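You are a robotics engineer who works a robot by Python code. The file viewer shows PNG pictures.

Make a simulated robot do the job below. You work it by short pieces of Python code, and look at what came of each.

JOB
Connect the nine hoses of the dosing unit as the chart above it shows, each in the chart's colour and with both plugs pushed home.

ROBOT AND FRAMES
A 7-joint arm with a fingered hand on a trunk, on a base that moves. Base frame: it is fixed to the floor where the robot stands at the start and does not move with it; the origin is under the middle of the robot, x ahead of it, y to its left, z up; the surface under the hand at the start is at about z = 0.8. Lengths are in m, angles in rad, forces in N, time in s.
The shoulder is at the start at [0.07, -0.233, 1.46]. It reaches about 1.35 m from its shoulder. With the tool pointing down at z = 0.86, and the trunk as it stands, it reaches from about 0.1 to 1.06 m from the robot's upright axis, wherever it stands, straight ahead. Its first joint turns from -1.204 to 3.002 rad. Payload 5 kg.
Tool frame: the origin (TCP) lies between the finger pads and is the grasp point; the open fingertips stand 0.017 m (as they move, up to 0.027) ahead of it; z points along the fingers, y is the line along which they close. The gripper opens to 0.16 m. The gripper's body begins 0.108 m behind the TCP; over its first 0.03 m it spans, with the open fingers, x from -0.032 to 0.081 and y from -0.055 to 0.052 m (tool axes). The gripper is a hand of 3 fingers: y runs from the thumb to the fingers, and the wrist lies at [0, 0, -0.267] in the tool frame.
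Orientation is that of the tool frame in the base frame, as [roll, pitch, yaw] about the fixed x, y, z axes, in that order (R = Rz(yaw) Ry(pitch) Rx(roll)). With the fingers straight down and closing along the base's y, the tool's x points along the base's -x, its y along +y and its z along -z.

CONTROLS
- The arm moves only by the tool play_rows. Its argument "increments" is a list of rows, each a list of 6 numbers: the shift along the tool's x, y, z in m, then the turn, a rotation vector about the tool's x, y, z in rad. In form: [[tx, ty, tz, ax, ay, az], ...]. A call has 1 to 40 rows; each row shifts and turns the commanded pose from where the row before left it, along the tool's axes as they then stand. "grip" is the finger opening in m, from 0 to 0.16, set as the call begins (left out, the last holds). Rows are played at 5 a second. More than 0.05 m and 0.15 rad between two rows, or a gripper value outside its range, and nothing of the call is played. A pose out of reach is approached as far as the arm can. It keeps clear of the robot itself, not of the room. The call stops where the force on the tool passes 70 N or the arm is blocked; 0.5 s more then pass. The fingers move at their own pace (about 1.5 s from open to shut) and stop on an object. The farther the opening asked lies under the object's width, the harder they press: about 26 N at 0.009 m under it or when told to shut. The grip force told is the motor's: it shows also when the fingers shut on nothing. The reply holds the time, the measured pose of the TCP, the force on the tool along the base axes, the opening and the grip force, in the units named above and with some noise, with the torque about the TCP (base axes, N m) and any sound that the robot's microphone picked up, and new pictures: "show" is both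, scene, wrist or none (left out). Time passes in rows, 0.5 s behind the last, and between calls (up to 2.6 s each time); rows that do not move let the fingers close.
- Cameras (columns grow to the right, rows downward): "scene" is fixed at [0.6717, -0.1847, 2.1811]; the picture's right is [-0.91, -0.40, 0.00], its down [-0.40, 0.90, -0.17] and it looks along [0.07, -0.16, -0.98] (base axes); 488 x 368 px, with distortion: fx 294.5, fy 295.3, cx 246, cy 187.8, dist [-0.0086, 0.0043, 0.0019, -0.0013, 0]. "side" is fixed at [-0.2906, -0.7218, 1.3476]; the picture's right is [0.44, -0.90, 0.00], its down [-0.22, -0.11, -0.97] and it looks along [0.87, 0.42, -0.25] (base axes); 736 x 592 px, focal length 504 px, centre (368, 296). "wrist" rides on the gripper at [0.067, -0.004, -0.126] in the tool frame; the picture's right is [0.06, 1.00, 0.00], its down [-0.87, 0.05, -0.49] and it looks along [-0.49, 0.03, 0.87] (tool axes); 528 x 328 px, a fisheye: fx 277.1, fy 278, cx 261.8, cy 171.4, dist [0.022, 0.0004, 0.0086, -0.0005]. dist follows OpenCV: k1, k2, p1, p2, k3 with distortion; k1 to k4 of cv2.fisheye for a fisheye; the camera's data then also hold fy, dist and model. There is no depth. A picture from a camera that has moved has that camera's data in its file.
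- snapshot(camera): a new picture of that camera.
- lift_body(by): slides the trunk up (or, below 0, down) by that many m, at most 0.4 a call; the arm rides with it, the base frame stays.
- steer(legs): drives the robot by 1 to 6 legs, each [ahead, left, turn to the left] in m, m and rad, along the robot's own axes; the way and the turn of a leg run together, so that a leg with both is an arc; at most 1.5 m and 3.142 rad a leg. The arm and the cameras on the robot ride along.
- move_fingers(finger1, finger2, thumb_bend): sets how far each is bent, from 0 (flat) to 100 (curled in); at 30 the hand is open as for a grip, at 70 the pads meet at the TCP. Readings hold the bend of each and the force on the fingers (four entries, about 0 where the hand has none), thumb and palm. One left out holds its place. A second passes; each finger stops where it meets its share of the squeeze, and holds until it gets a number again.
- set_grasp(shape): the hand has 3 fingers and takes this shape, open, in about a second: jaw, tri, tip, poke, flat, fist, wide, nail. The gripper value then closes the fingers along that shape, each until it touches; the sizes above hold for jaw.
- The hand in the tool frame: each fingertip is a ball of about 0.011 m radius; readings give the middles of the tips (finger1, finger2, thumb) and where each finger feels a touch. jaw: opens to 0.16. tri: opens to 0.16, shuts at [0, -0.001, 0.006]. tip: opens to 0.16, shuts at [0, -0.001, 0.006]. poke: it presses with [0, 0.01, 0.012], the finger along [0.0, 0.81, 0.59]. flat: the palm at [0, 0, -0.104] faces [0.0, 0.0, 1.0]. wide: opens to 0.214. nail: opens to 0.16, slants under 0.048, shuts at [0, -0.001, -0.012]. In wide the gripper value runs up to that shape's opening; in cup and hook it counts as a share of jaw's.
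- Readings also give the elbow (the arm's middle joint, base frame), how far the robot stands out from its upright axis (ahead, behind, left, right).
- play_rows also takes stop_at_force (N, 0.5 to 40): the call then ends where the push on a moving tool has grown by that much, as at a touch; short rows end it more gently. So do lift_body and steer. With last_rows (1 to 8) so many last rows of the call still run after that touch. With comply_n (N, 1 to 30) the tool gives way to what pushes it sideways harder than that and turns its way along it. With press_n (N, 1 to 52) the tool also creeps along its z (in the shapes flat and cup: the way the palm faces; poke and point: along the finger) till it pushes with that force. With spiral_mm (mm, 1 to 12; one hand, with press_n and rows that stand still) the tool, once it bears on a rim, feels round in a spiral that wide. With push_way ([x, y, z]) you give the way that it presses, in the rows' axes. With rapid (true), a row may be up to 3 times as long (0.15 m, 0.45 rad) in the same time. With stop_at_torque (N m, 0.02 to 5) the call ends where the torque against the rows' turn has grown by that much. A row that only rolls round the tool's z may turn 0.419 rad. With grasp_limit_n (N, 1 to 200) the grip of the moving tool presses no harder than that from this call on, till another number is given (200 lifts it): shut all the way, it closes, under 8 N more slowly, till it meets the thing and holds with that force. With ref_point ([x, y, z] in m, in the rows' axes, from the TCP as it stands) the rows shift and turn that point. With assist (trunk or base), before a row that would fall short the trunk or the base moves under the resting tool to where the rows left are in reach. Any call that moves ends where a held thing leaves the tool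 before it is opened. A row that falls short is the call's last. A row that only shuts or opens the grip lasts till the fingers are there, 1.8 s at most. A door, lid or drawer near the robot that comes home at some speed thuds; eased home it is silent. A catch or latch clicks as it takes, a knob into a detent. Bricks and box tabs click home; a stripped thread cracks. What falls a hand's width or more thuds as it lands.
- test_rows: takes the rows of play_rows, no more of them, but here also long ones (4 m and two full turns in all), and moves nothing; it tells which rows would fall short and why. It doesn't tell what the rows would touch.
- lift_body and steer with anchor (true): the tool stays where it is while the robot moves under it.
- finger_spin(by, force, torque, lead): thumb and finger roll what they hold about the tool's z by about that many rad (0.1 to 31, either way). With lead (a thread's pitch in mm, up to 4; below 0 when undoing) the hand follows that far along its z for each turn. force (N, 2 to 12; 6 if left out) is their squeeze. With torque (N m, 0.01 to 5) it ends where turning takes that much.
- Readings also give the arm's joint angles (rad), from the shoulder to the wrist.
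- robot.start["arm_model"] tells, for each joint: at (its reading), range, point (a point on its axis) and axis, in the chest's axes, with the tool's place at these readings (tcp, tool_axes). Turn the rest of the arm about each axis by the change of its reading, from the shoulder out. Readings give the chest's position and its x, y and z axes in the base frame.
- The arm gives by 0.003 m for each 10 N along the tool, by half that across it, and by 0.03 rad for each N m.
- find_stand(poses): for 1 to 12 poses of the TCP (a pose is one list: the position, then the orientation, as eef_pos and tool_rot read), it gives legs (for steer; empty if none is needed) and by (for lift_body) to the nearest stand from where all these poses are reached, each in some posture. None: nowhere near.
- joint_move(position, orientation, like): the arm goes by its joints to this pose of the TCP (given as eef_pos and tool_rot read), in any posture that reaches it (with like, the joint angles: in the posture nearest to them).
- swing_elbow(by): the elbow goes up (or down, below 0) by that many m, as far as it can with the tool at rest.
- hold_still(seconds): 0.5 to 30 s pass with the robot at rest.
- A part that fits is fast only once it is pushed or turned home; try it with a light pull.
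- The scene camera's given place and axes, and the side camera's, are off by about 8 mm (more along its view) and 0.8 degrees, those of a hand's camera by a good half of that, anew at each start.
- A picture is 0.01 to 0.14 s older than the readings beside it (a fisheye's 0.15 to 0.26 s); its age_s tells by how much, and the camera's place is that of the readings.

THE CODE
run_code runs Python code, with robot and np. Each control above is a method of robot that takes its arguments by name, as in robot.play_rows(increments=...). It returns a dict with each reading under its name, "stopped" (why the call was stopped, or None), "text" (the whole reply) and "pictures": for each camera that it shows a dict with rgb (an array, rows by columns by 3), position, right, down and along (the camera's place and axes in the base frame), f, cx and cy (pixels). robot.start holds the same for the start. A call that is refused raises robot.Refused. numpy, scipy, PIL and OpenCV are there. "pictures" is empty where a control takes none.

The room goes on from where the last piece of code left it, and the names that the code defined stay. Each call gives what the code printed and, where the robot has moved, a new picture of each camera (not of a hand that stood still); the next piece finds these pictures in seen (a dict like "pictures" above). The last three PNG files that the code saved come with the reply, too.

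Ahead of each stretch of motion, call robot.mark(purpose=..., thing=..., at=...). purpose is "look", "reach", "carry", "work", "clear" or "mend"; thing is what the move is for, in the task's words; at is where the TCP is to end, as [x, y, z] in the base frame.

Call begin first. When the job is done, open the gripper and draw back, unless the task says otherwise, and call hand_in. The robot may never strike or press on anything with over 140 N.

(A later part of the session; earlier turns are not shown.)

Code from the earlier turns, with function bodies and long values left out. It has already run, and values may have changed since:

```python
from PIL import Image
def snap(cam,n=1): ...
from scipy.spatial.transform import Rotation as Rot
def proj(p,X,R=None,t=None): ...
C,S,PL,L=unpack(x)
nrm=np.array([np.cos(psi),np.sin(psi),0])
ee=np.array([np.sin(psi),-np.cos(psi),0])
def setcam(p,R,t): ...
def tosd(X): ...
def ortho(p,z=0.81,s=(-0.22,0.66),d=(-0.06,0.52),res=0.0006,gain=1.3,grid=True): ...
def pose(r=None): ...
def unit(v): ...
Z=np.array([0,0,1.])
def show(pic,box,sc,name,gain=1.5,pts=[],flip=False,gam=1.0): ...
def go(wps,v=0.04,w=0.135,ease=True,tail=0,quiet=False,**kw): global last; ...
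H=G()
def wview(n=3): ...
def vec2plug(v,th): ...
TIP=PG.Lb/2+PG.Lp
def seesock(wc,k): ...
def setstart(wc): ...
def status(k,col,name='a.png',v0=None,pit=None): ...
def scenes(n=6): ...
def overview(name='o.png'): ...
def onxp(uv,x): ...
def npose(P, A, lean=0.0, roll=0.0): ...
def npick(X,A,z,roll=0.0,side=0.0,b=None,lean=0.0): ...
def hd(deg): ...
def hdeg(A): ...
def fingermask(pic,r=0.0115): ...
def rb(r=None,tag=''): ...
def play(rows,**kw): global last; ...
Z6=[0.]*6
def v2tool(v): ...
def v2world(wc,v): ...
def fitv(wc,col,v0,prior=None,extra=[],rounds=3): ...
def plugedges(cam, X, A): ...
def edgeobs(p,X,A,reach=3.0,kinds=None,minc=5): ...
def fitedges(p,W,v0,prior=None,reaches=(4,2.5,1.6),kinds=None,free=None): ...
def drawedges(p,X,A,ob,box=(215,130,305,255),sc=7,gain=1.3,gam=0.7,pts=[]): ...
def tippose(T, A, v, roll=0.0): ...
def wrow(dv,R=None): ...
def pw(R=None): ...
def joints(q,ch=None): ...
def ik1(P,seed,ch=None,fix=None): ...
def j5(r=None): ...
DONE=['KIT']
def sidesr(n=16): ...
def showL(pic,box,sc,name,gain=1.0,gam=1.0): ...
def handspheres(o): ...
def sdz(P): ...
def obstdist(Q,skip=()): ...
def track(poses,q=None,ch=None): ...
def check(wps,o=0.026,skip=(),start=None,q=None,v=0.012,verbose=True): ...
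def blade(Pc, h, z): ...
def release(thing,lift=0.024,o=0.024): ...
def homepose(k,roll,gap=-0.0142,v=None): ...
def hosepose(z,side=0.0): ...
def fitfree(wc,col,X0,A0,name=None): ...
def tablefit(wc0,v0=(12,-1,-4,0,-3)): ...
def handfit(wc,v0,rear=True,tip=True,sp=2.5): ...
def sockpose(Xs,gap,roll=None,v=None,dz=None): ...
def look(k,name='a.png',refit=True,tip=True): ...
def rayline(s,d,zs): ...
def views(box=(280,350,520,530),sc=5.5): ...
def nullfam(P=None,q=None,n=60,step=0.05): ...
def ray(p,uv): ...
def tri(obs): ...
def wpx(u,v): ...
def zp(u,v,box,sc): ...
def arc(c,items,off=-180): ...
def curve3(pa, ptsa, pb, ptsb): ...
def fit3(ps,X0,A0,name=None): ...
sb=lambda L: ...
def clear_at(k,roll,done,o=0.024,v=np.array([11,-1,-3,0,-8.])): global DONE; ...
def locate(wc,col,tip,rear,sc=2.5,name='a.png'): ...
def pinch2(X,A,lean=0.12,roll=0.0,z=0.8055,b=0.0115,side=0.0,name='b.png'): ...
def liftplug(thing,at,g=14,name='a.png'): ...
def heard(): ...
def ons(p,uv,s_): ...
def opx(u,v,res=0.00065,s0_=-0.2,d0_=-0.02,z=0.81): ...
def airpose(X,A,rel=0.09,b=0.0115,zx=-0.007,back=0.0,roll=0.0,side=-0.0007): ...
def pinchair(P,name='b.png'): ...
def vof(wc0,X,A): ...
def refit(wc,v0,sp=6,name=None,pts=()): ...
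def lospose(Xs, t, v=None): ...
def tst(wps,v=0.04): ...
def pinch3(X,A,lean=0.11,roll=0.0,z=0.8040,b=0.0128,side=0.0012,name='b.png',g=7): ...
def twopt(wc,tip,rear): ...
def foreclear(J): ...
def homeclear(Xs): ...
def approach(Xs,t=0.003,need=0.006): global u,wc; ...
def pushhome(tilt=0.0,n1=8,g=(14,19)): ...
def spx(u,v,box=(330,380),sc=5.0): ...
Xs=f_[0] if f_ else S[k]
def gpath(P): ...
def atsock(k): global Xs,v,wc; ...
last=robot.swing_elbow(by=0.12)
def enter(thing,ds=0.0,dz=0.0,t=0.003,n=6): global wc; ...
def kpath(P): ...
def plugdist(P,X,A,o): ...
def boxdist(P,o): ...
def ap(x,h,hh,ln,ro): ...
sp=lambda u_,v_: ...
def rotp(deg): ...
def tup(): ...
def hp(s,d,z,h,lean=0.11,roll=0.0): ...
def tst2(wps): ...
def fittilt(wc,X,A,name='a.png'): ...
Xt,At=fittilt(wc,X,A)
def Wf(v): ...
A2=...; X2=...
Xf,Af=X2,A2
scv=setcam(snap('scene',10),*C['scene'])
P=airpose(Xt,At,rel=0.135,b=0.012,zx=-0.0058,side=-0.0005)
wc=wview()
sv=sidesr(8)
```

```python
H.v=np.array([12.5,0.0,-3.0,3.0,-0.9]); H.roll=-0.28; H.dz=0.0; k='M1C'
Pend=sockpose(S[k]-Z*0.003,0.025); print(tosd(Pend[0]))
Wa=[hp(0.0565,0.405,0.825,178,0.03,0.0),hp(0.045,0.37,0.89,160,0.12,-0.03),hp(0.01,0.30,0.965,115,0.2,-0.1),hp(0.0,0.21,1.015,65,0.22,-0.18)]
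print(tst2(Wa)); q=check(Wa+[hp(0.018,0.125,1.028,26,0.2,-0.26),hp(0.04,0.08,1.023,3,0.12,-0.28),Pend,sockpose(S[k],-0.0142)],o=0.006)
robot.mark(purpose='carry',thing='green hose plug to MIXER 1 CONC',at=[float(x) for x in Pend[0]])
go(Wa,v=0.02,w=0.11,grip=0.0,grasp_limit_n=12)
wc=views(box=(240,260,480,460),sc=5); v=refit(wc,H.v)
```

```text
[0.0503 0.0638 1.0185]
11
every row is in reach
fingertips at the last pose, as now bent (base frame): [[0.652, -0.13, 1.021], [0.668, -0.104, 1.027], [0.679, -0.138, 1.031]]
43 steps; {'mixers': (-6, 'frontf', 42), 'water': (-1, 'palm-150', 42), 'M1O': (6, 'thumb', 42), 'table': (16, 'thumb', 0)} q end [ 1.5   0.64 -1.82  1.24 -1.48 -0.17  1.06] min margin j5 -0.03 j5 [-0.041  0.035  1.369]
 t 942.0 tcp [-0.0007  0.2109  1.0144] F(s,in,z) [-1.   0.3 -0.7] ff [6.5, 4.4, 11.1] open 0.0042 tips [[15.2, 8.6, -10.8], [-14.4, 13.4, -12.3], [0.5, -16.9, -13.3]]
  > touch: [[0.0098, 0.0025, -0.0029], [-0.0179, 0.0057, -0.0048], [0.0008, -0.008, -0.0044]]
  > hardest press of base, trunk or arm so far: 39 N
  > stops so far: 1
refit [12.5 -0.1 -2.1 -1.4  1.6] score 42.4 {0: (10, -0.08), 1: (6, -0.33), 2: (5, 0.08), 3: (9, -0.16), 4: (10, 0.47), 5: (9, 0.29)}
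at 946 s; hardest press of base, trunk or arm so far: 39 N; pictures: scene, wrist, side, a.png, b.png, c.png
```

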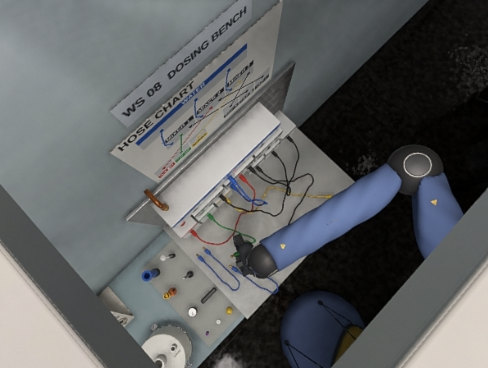

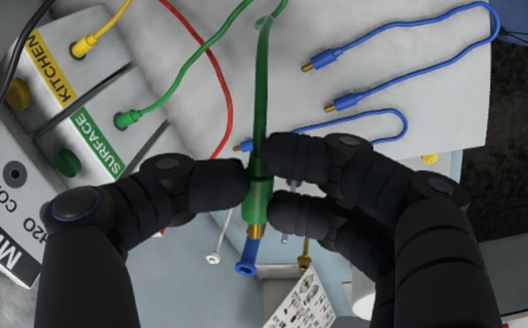

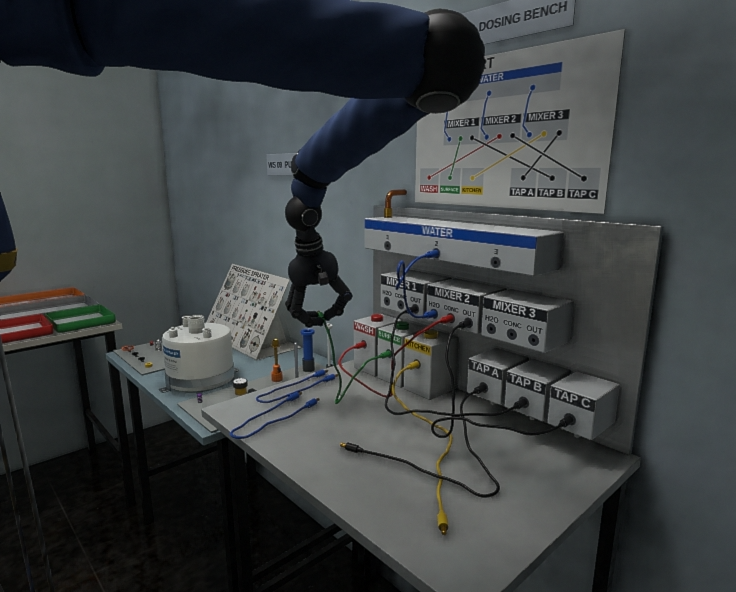

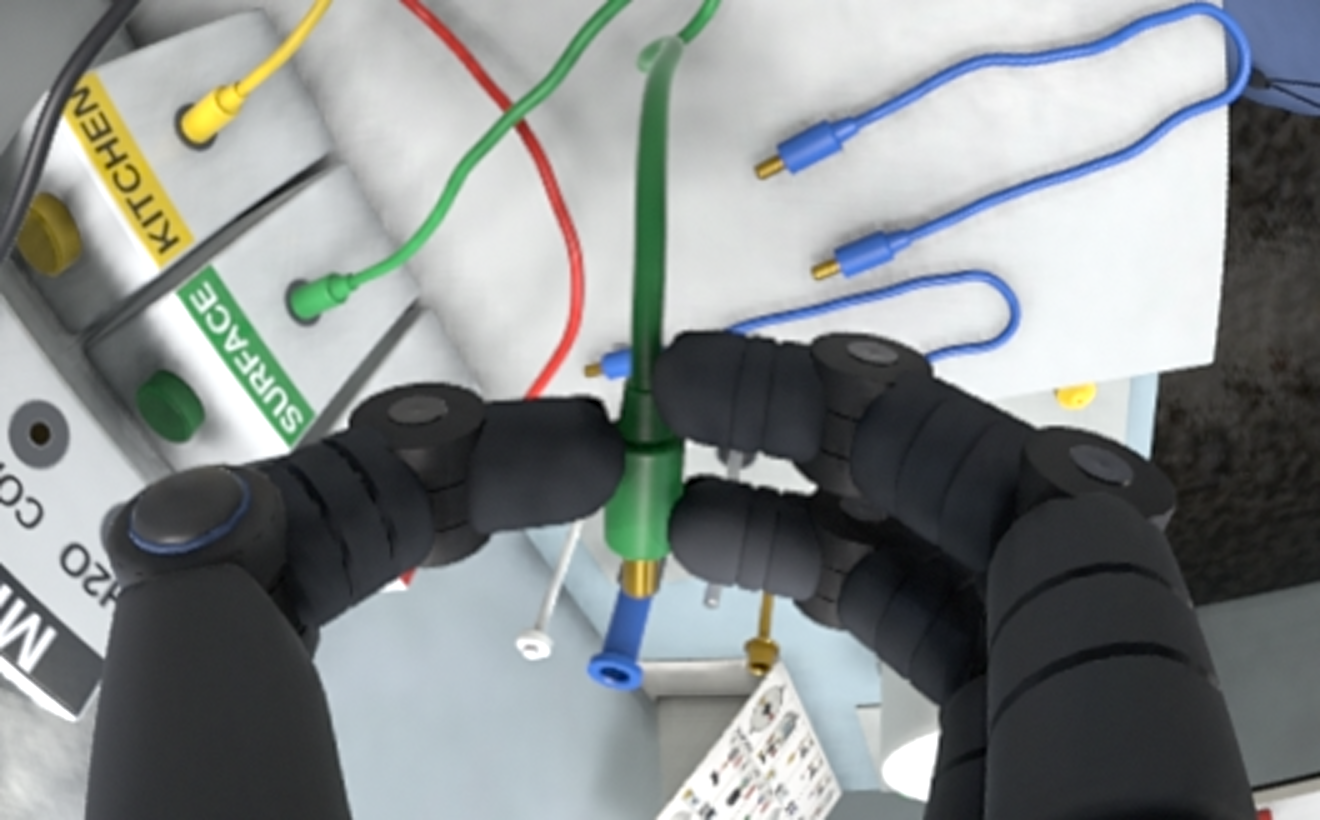

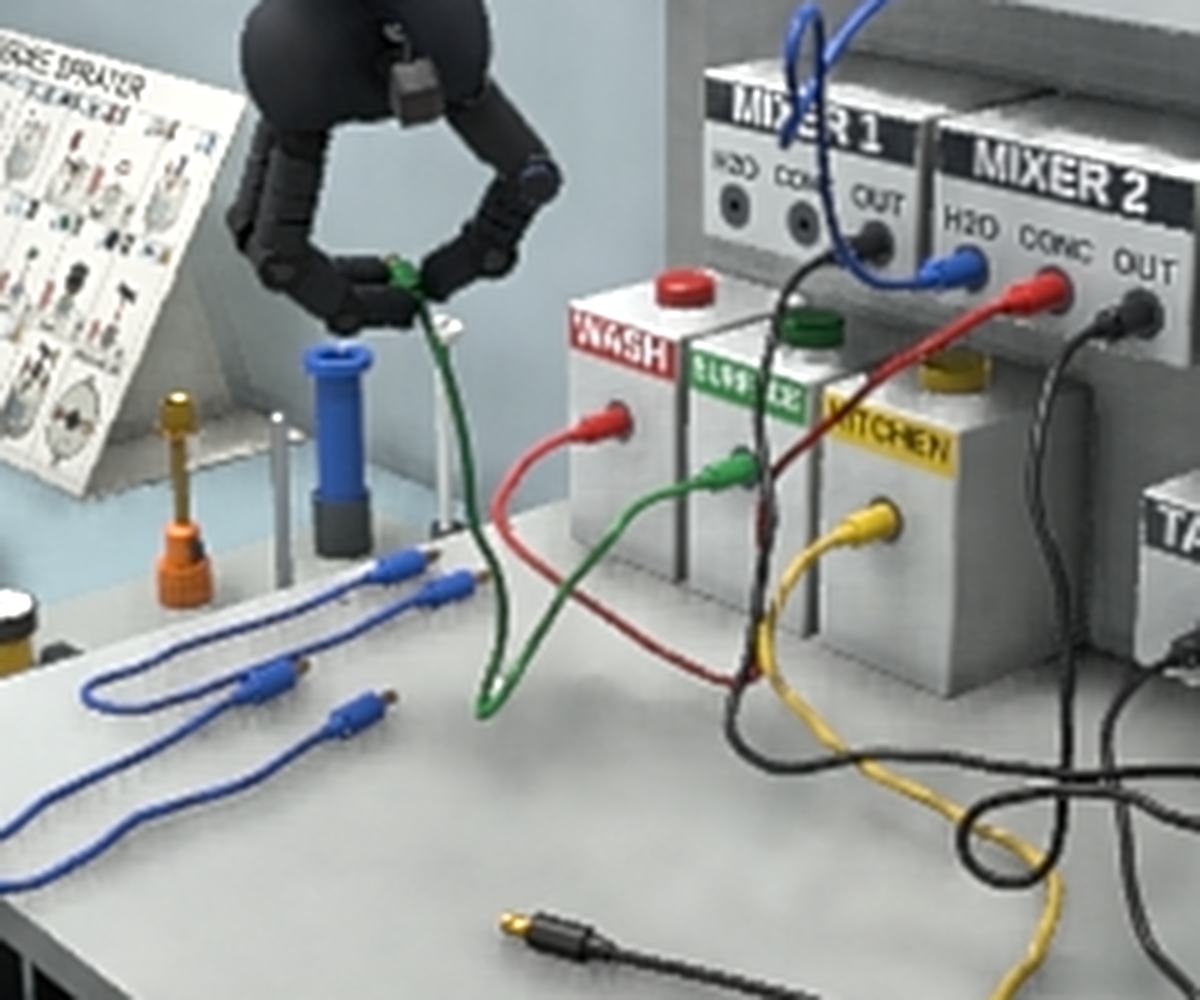

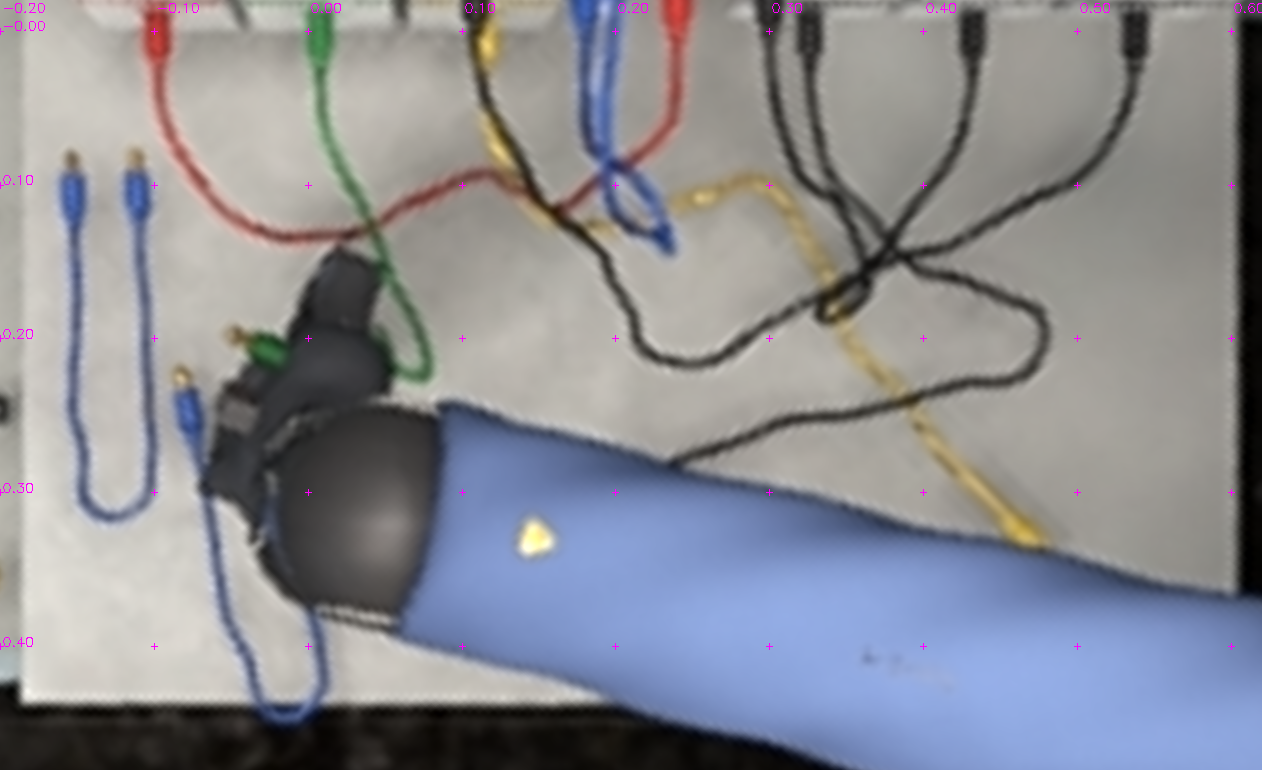

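```python
H.v=np.array([12.5,-0.1,-2.8,-1.4,0.0]); Pend=sockpose(S[k]-Z*0.003,0.025)
go([hp(0.018,0.13,1.028,28,0.22,-0.26),hp(0.04,0.082,1.023,7,0.15,-0.28),Pend],v=0.016,w=0.075,tail=4,grip=0.0,grasp_limit_n=12)
atsock(k)
sv=sidesr(4); showL(sv,(290,220,500,450),4.5,'b.png',1.5,0.85)
```

```text
t 951.0 tcp [0.0504 0.0638 1.0198] F(s,in,z) [ 0.2 -0.2 -0.2] ff [6.7, 4.4, 10.5] open 0.0039 tips [[15.2, 8.6, -10.8], [-14.4, 13.4, -12.3], [0.3, -16.8, -12.9]]
  > touch: [[0.0101, 0.0017, -0.0022], [-0.0146, 0.0058, -0.006], [-0.0017, -0.0084, -0.0065]]
  > hardest press of base, trunk or arm so far: 39 N
  > stops so far: 1
ring (array([-0.4, -0. ,  0.9]), array([12.  , 72.  ,  0.04]))
refit [12.5 -0.2 -1.7 -1.5  6.5] score 30.7 {0: (9, 0.21), 1: (7, -0.09), 2: (5, 0.31), 3: (6, -0.2), 4: (10, 0.02), 5: (8, 0.03)}
home clear 0.068 elbow [0.4909, -0.3511, 1.5511] q [1.627, 0.639, -2.061, 1.407, -1.354, -0.056, 1.127]
at 951 s; hardest press of base, trunk or arm so far: 39 N; pictures: scene, wrist, side, a.png, b.png
```

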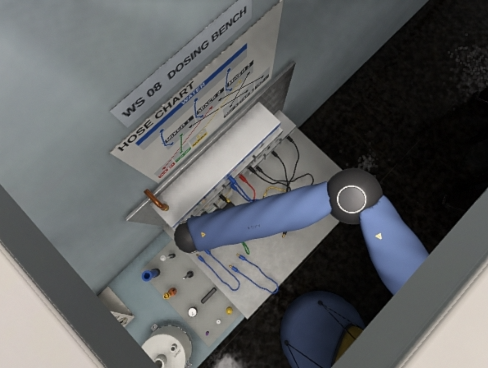

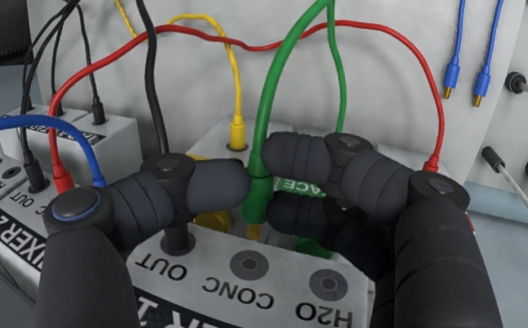

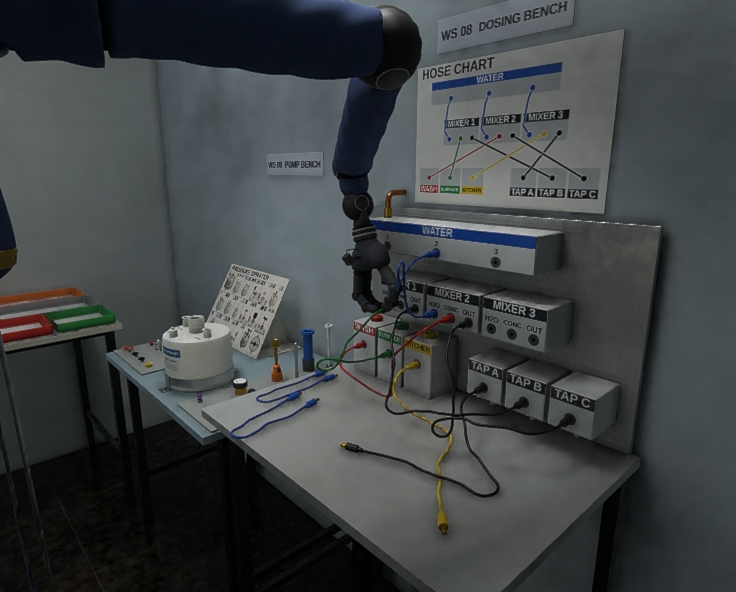

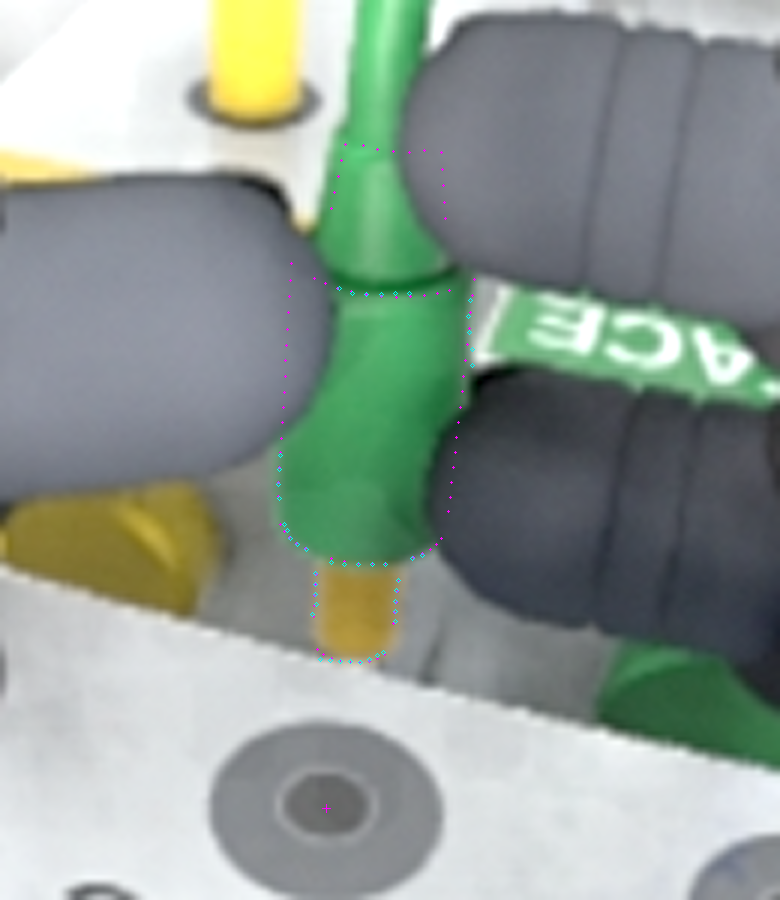

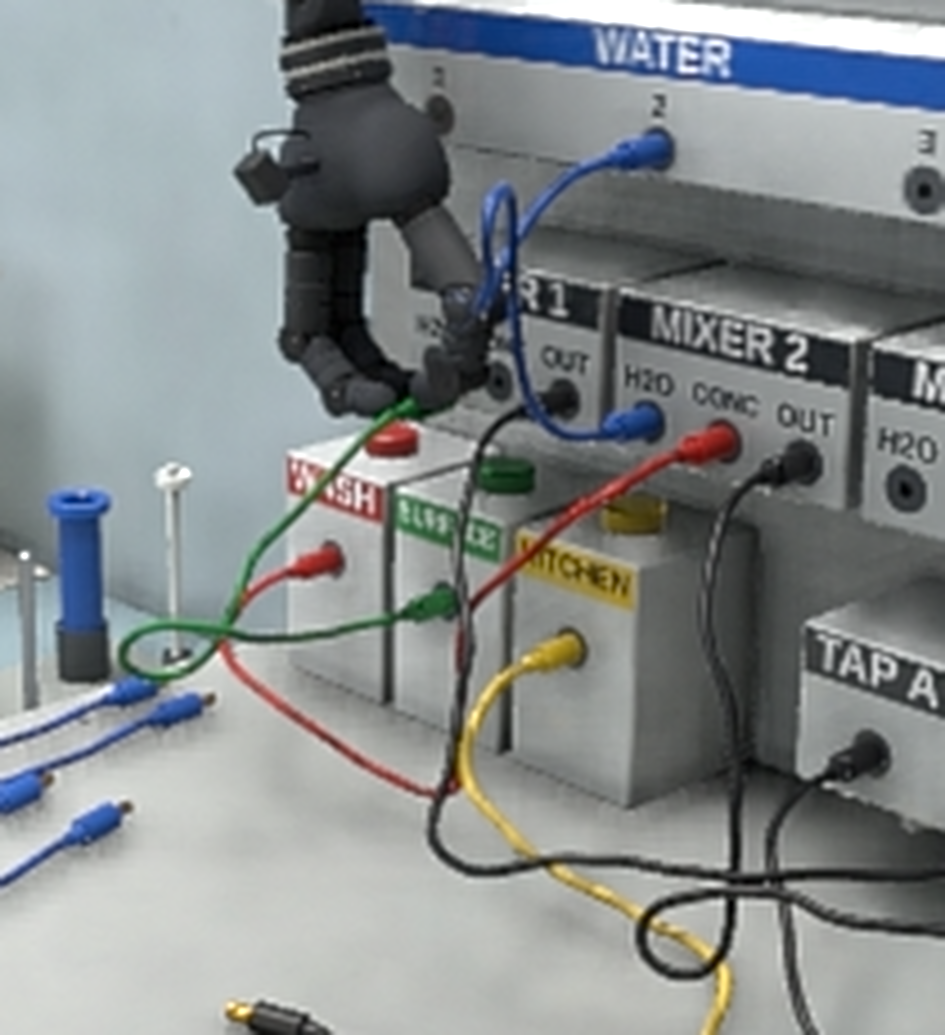

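```python
vs=[refit(wview(),v) for i in range(3)]; v=np.mean(vs,0); print(v)
p,R=pose(); print('hand lean deg',np.degrees(np.arcsin(R[:,2]@nrm)).round(1)); Xp,Ap=v2world(wc,v); print('plug dir',np.degrees([Ap@ee,Ap[2]]).round(1), 'tip-ring',((tosd(Xp+Ap*TIP)-tosd(Xs))*1000).round(1))
```

```text
refit [12.5 -0.2 -1.7 -1.5  6.6] score 29.0 {0: (9, 0.25), 1: (7, -0.05), 2: (5, 0.35), 3: (7, -0.26), 4: (10, 0.02), 5: (8, 0.0)}
refit [12.5 -0.2 -1.7 -1.5  6.6] score 30.0 {0: (9, 0.27), 1: (7, -0.03), 2: (5, 0.31), 3: (6, -0.19), 4: (10, 0.02), 5: (8, 0.04)}
refit [12.5 -0.2 -1.7 -1.6  6.6] score 29.8 {0: (9, 0.22), 1: (7, -0.06), 2: (5, 0.37), 3: (7, -0.27), 4: (10, 0.02), 5: (8, 0.02)}
[12.5    -0.2017 -1.6757 -1.5119  6.6216]
hand lean deg 3.2
plug dir [-2.   9.7] tip-ring [-1.3 24.6 -0.5]
at 951 s; hardest press of base, trunk or arm so far: 39 N; pictures: none, as the robot has not moved
```

```python
def tiltpose(Xs,t,v,lean,roll):
    # hand with given lean/roll, yawed so that the plug has no yaw in the tool's plane; tip t short of the hole on the camera's line of sight
    R=npose(Xs,nrm,0,roll)[1]@Rot.from_rotvec([0,-lean,0]).as_matrix(); x_,a_=v2tool(v)
    R=R@Rot.from_rotvec([0,0,np.radians(v[3])]).as_matrix()
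    cam_t=wc['tool'][1].T@(wc['position']-wc['tool'][0]); u=R@unit(x_+a_*TIP-cam_t)
    return (Xs-u*t-R@(x_+a_*TIP),R),u
H.v=v.copy()
P,u=tiltpose(Xs,0.003,H.v,0.01,-0.28); x_,a_=v2tool(H.v); print('plug dir in tool-plane frame',np.degrees([ (P[1]@a_)@unit(np.cross(tup(),nrm)), (P[1]@a_)@tup()]).round(1), tosd(P[0]), boxdist(P,0.004))
```

```text
plug dir in tool-plane frame [0.  7.2] [0.0506 0.0409 1.0249] {'mixers': (13, 'frontf'), 'water': (6, 'palm-150'), 'M1O': (13, 'thumb'), 'table': (np.float64(218.9), 'rearf')}
at 951 s; hardest press of base, trunk or arm so far: 39 N; pictures: none, as the robot has not moved
```

```python
setstart(wc); go([P],v=0.010,w=0.04,tail=3)
wc=wview(); show(wc,(195,130,325,280),6,'a.png',1.6,gam=0.7,pts=[Xs]); v=refit(wc,H.v)
```

```text
t 952.5 tcp [0.0506 0.0402 1.0238] F(s,in,z) [ 0.  -0.1 -0.2] ff [6.7, 4.5, 10.5] open 0.0039 tips [[15.2, 8.6, -10.8], [-14.8, 13.2, -11.8], [0.3, -16.8, -12.9]]
  > touch: [[0.0102, 0.0016, -0.0026], [-0.0154, 0.0062, -0.0057], [-0.0005, -0.0077, -0.006]]
  > hardest press of base, trunk or arm so far: 39 N
  > stops so far: 1
refit [12.5 -0.2 -1.6 -1.6  6.7] score 26.3 {0: (9, 0.09), 1: (7, 0.17), 2: (5, 0.71), 3: (8, -0.28), 4: (7, -0.05), 5: (9, 0.14)}
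at 953 s; hardest press of base, trunk or arm so far: 39 N; pictures: scene, wrist, side, a.png
```

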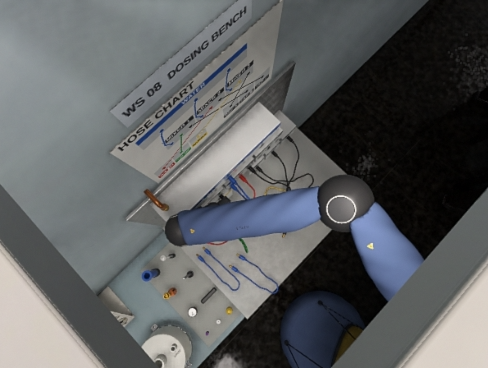

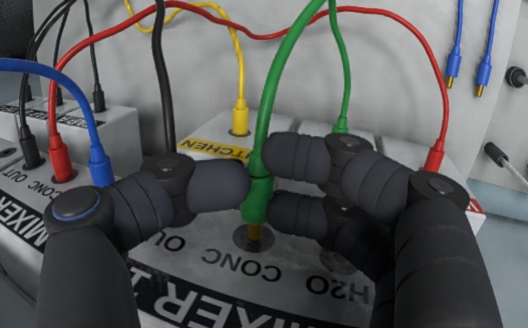

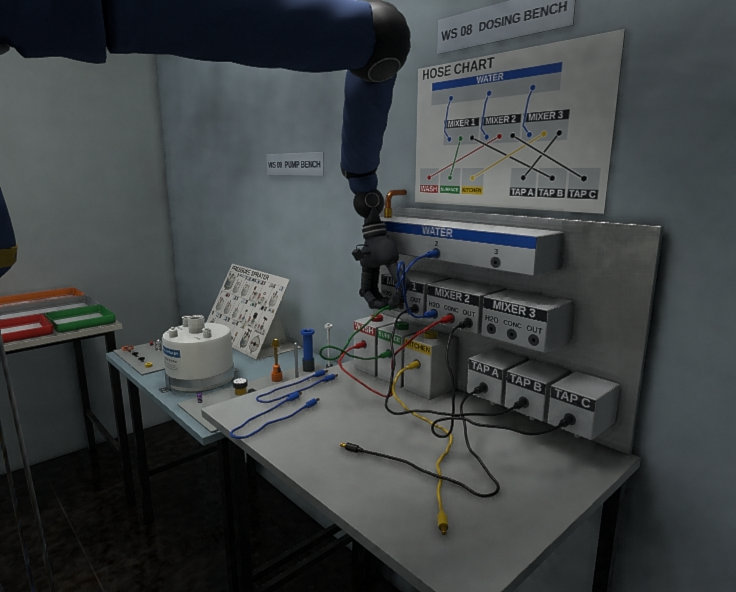

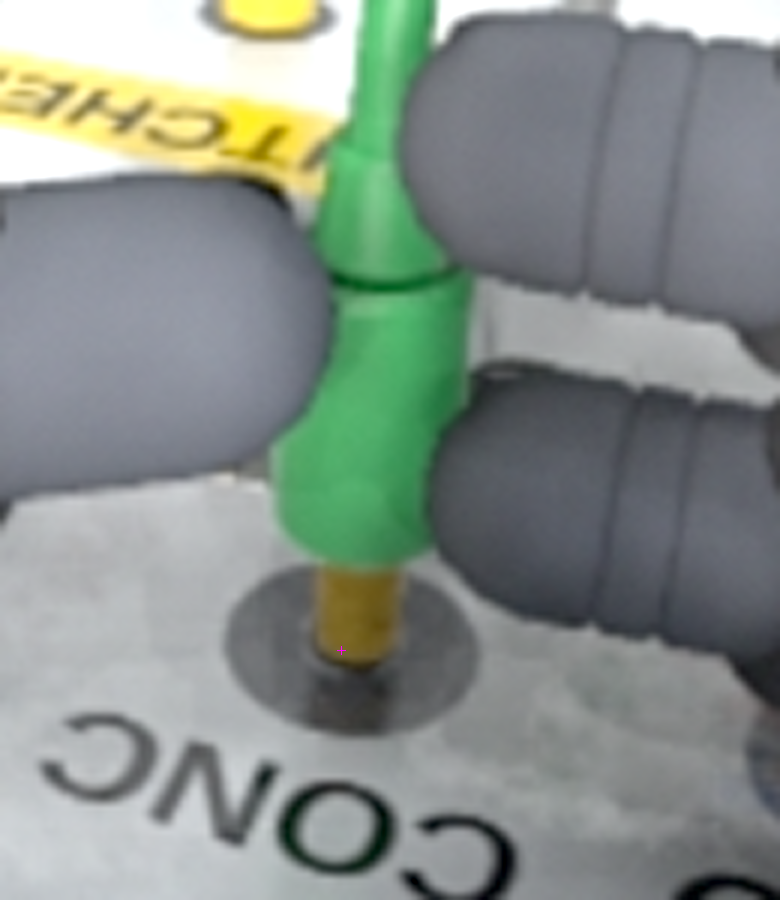

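```python
corr=u*0.002; corr=corr-nrm*(corr@nrm)*0.6+tup()*0.0008+unit(np.cross(nrm,tup()))*0.0003
print((tosd(pose()[0]+corr)-tosd(pose()[0]))*1000)
robot.mark(purpose='work',thing='green hose plug into MIXER 1 CONC',at=[float(x) for x in Xs-nrm*0.026])
play([wrow(corr)]+[Z6]*7,press_n=4,push_way=pw())
wc=wview(); show(wc,(195,130,325,280),6,'a.png',1.6,gam=0.7); print(boxdist(pose(),0.004))
```

```text
[ 0.4178 -0.5527 -0.5511]
 t 954.3 tcp [0.0505 0.0373 1.0223] F(s,in,z) [-0.  -1.7 -0.9] ff [7.2, 4.1, 10.7] open 0.0038 tips [[15.2, 8.6, -10.8], [-14.3, 14.0, -12.1], [0.3, -16.8, -12.9]]
  > touch: [[0.0098, 0.0018, -0.0023], [-0.0162, 0.006, -0.0055], [-0.0008, -0.0074, -0.0056]]
  > hardest press of base, trunk or arm so far: 39 N
  > stops so far: 1
{'mixers': (9, 'frontf'), 'water': (3, 'palm-150'), 'M1O': (9, 'thumb'), 'table': (np.float64(216.3), 'rearf')}
at 954 s; hardest press of base, trunk or arm so far: 39 N; pictures: scene, wrist, side, a.png
```

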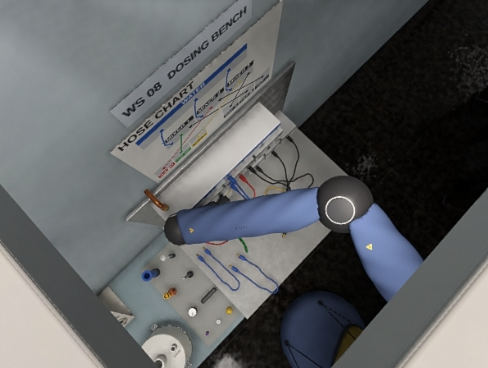

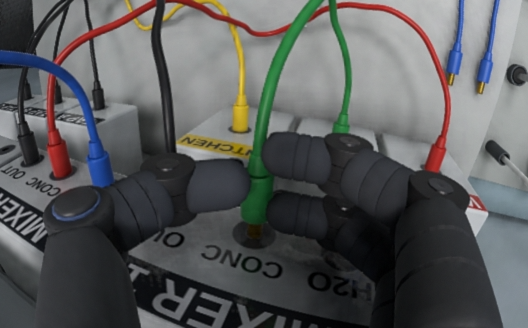

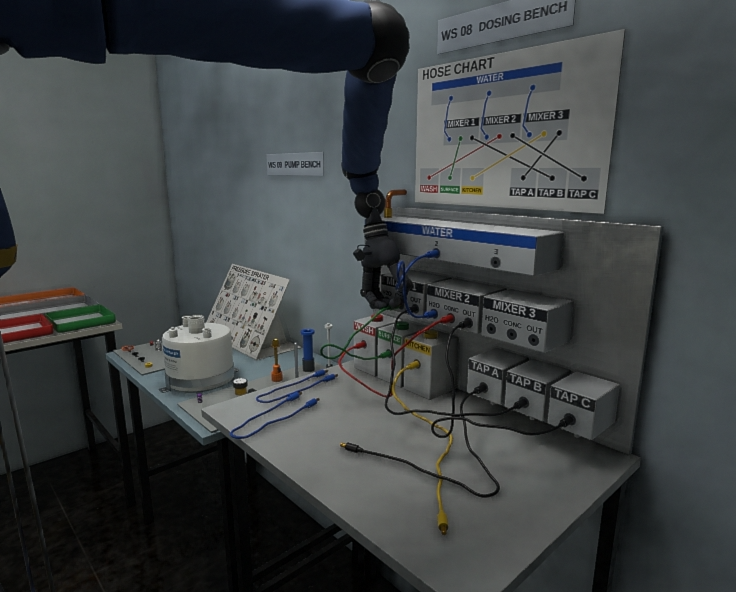

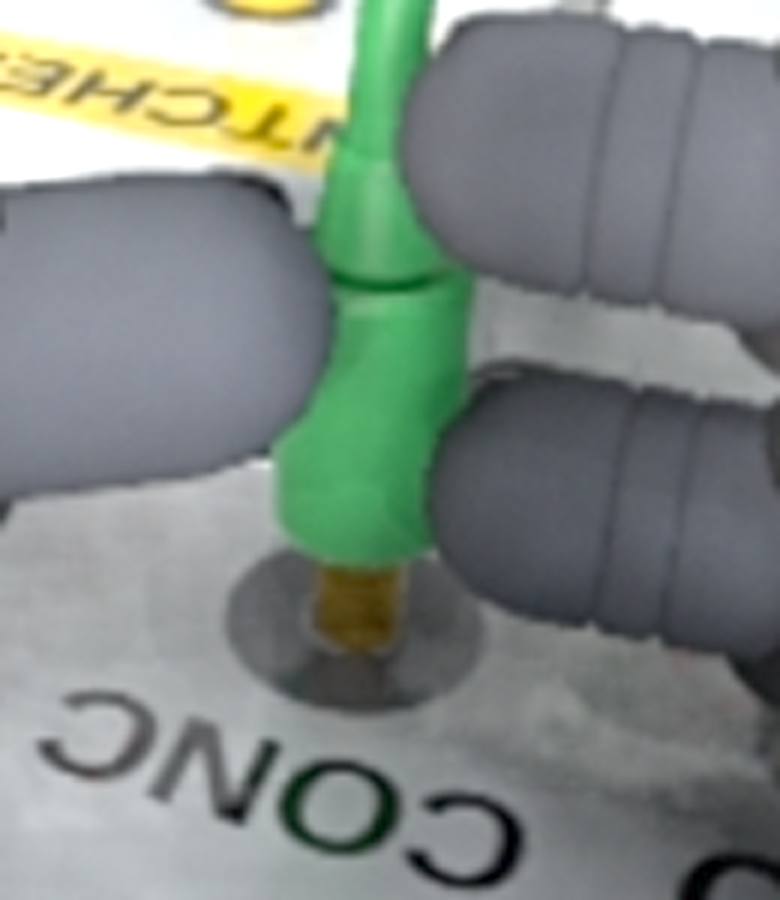

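```python
R=pose()[1]; tr=list(R.T@tup()*0.0006)
play([Z6]*2+[tr+[0,-0.009,0]]*6,press_n=7,push_way=pw(),grip=0.0,grasp_limit_n=12)
wc=wview(); show(wc,(195,130,325,280),6,'a.png',1.6,gam=0.7); print(boxdist(pose(),0.004)); p,R=pose(); print('lean',np.degrees(np.arcsin(R[:,2]@nrm)).round(1), last['text'].split('\n')[1:6])
```

```text
t 956.3 tcp [0.0511 0.0337 1.0273] F(s,in,z) [ 0.7 -2.6 -2.1] ff [8.0, 3.8, 9.4] open 0.0034 tips [[15.2, 8.6, -10.8], [-15.4, 13.3, -12.3], [0.2, -17.1, -13.1]]
  > touch: [[0.0101, 0.0029, -0.0018], [-0.0109, 0.0062, -0.0016], [-0.0013, -0.0108, -0.0039]]
  > hardest press of base, trunk or arm so far: 39 N
  > stops so far: 1
{'mixers': (8, 'frontf'), 'water': (7, 'palm-150'), 'M1O': (12, 'thumb'), 'table': (np.float64(220.4), 'rearf')}
lean 3.5 ['eef_pos: [0.8171, -0.2377, 1.0273]', 'tool_rot: [-2.859, 0.053, 2.805]', 'wrist_force: [-2.7, 0.3, -2.1]', 'moment: [-0.04, -0.03, -0.01]', 'opening: 0.0034']
at 958 s; hardest press of base, trunk or arm so far: 39 N; pictures: scene, wrist, side, a.png
```

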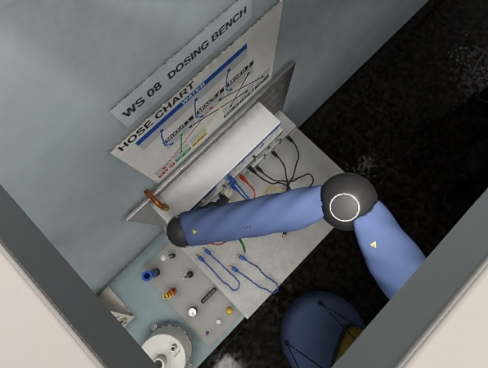

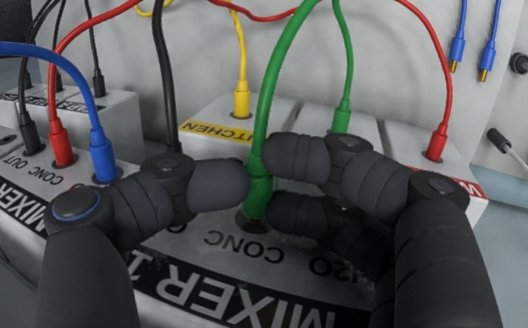

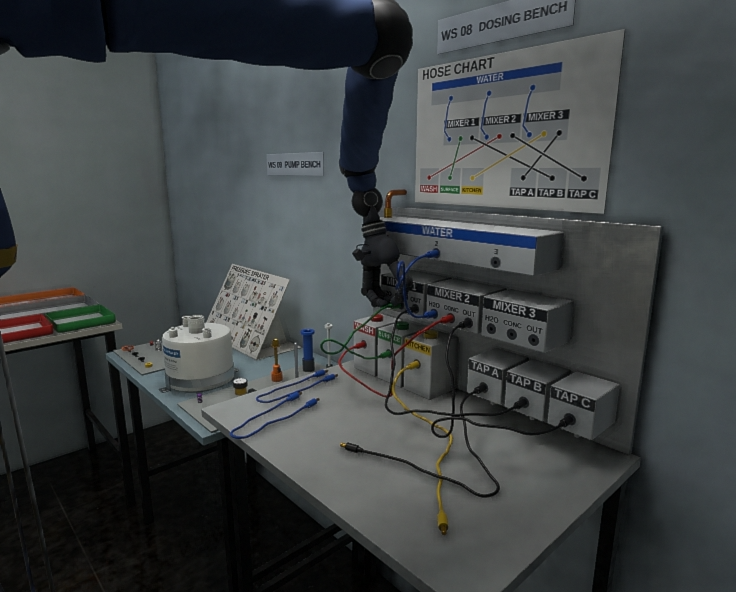

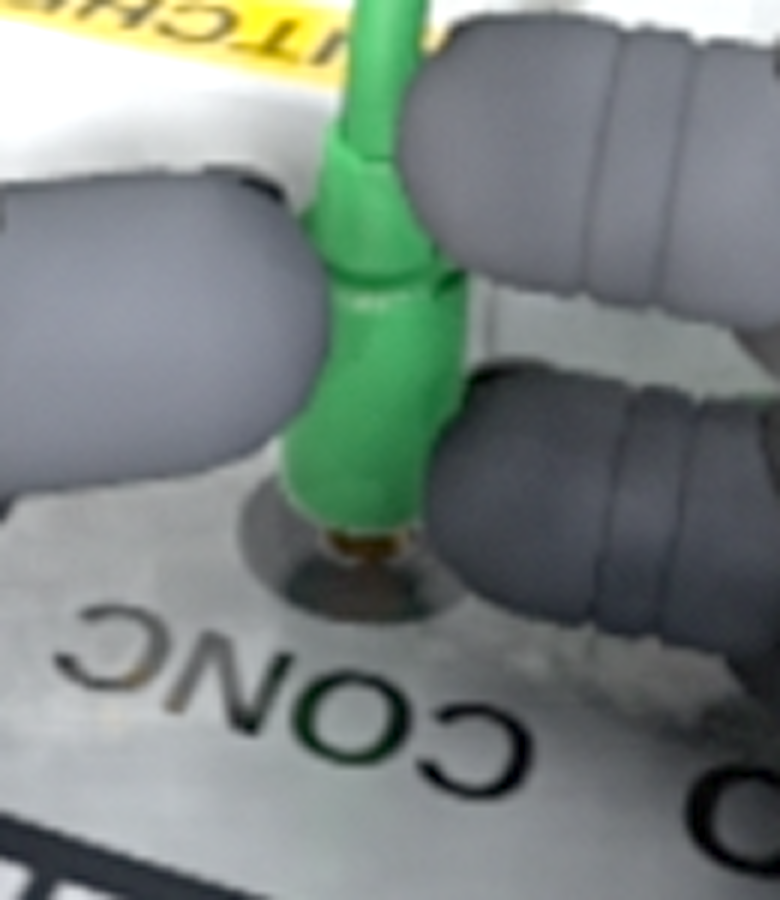

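```python
R=pose()[1]; tr=list(R.T@tup()*-0.0004)
play([tr+[0,-0.007,0]]*4+[Z6]*4,press_n=10,push_way=pw(),grip=0.0,grasp_limit_n=14)
if not heard() and not last['stopped'] and 'leant' not in last['text']:
    play([Z6]*12,press_n=16,push_way=pw(),grip=0.0,grasp_limit_n=19)
print(heard()); wc=wview(); show(wc,(195,130,325,280),6,'a.png',1.6,gam=0.7); print(boxdist(pose(),0.004))
```

```text
t 960.7 tcp [0.0507 0.0281 1.0266] F(s,in,z) [-0.6 -7.9  0.2] ff [8.8, 6.8, 13.8] open 0.0025 tips [[15.2, 8.7, -10.1], [-15.4, 13.3, -12.3], [-0.5, -16.9, -12.0]]
  > touch: [[0.0097, 0.0016, -0.0013], [-0.0118, 0.0061, -0.0015], [-0.0027, -0.0086, -0.0014]]
  > hardest press of base, trunk or arm so far: 39 N
  > stops so far: 1
 t 963.3 tcp [0.0507 0.0244 1.0267] F(s,in,z) [ -0.7 -11.7  -0.4] ff [11.7, 11.9, 17.2] open 0.0019 tips [[15.2, 8.7, -10.1], [-15.4, 13.3, -12.3], [-0.4, -16.0, -11.3]]
  > touch: [[0.0096, 0.002, -0.0007], [-0.0135, 0.0071, -0.003], [-0.0046, -0.0081, -0.0022]]
  > heard: snap
  > hardest press of base, trunk or arm so far: 39 N
  > stops so far: 1
['heard: snap']
{'mixers': (-1, 'frontf'), 'water': (1, 'palm-150'), 'M1O': (11, 'thumb'), 'table': (np.float64(219.6), 'rearf')}
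at 963 s; hardest press of base, trunk or arm so far: 39 N; pictures: scene, wrist, side, a.png
```

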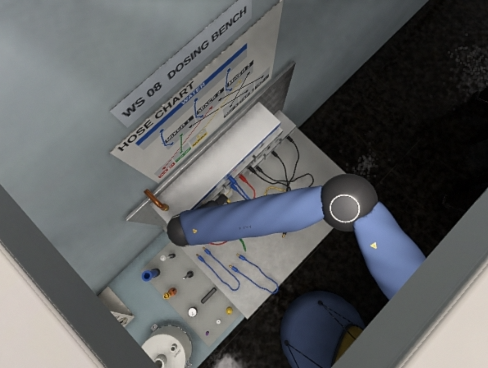

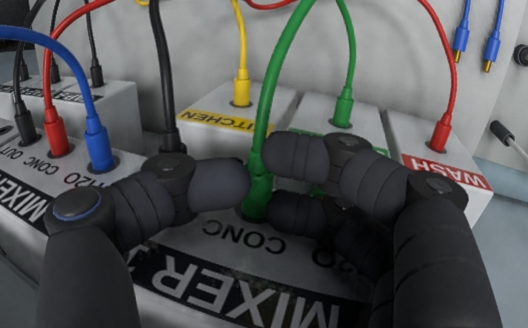

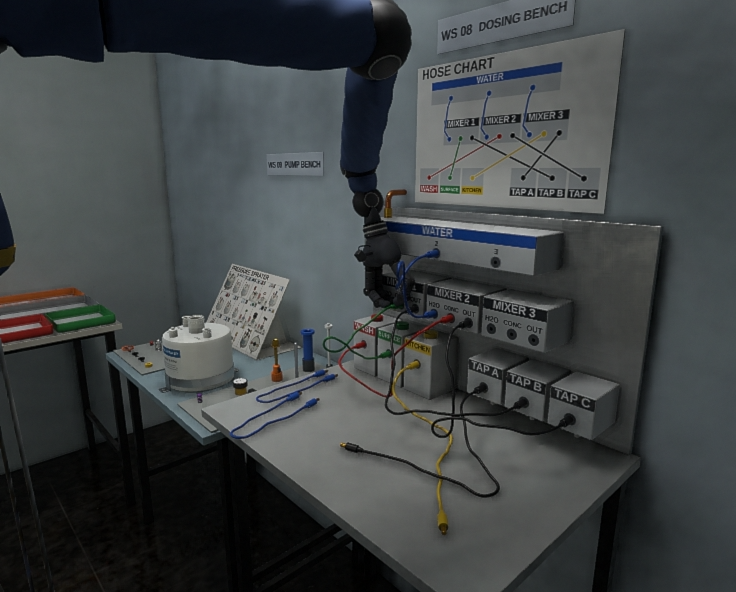

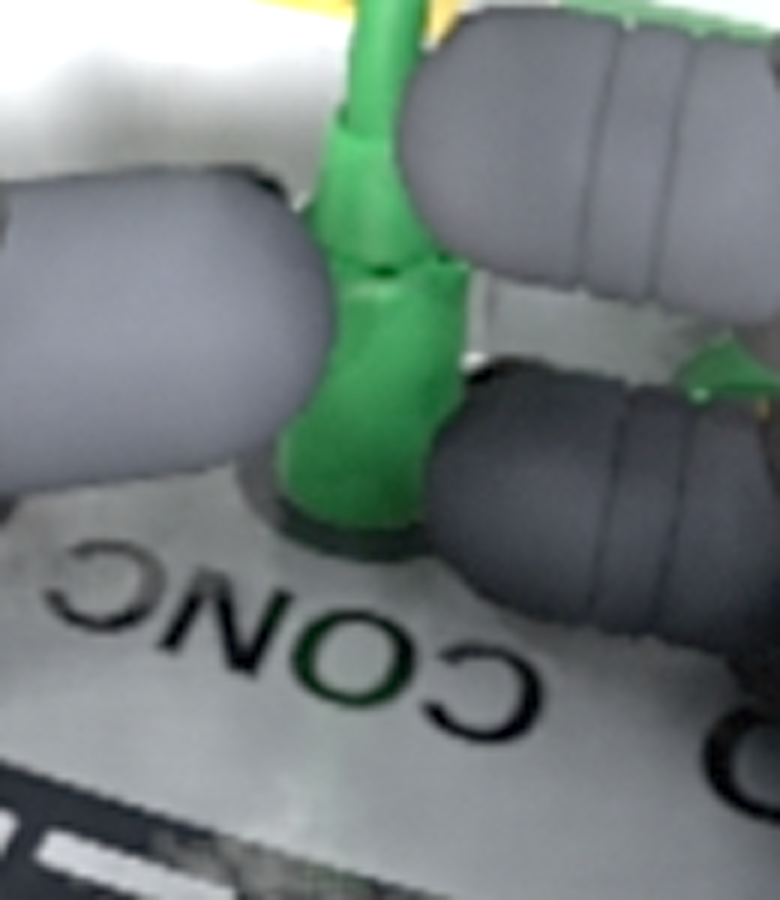

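```python
release('green hose plug in MIXER 1 CONC',o=0.02); DONE.append('M1C')
wc=views(box=(220,280,440,450),sc=6)
```

```text
t 965.2 tcp [0.0445 0.0282 1.0484] F(s,in,z) [ 0.3 -0.7  0.3] ff [0.0, 0.0, 0.0] open 0.0218 tips [[15.0, 21.1, -11.4], [-14.7, 24.3, -11.4], [-0.3, -22.9, -13.4]]
  > hardest press of base, trunk or arm so far: 39 N
  > stops so far: 1
at 965 s; hardest press of base, trunk or arm so far: 39 N; pictures: scene, wrist, side, a.png, b.png, c.png
```

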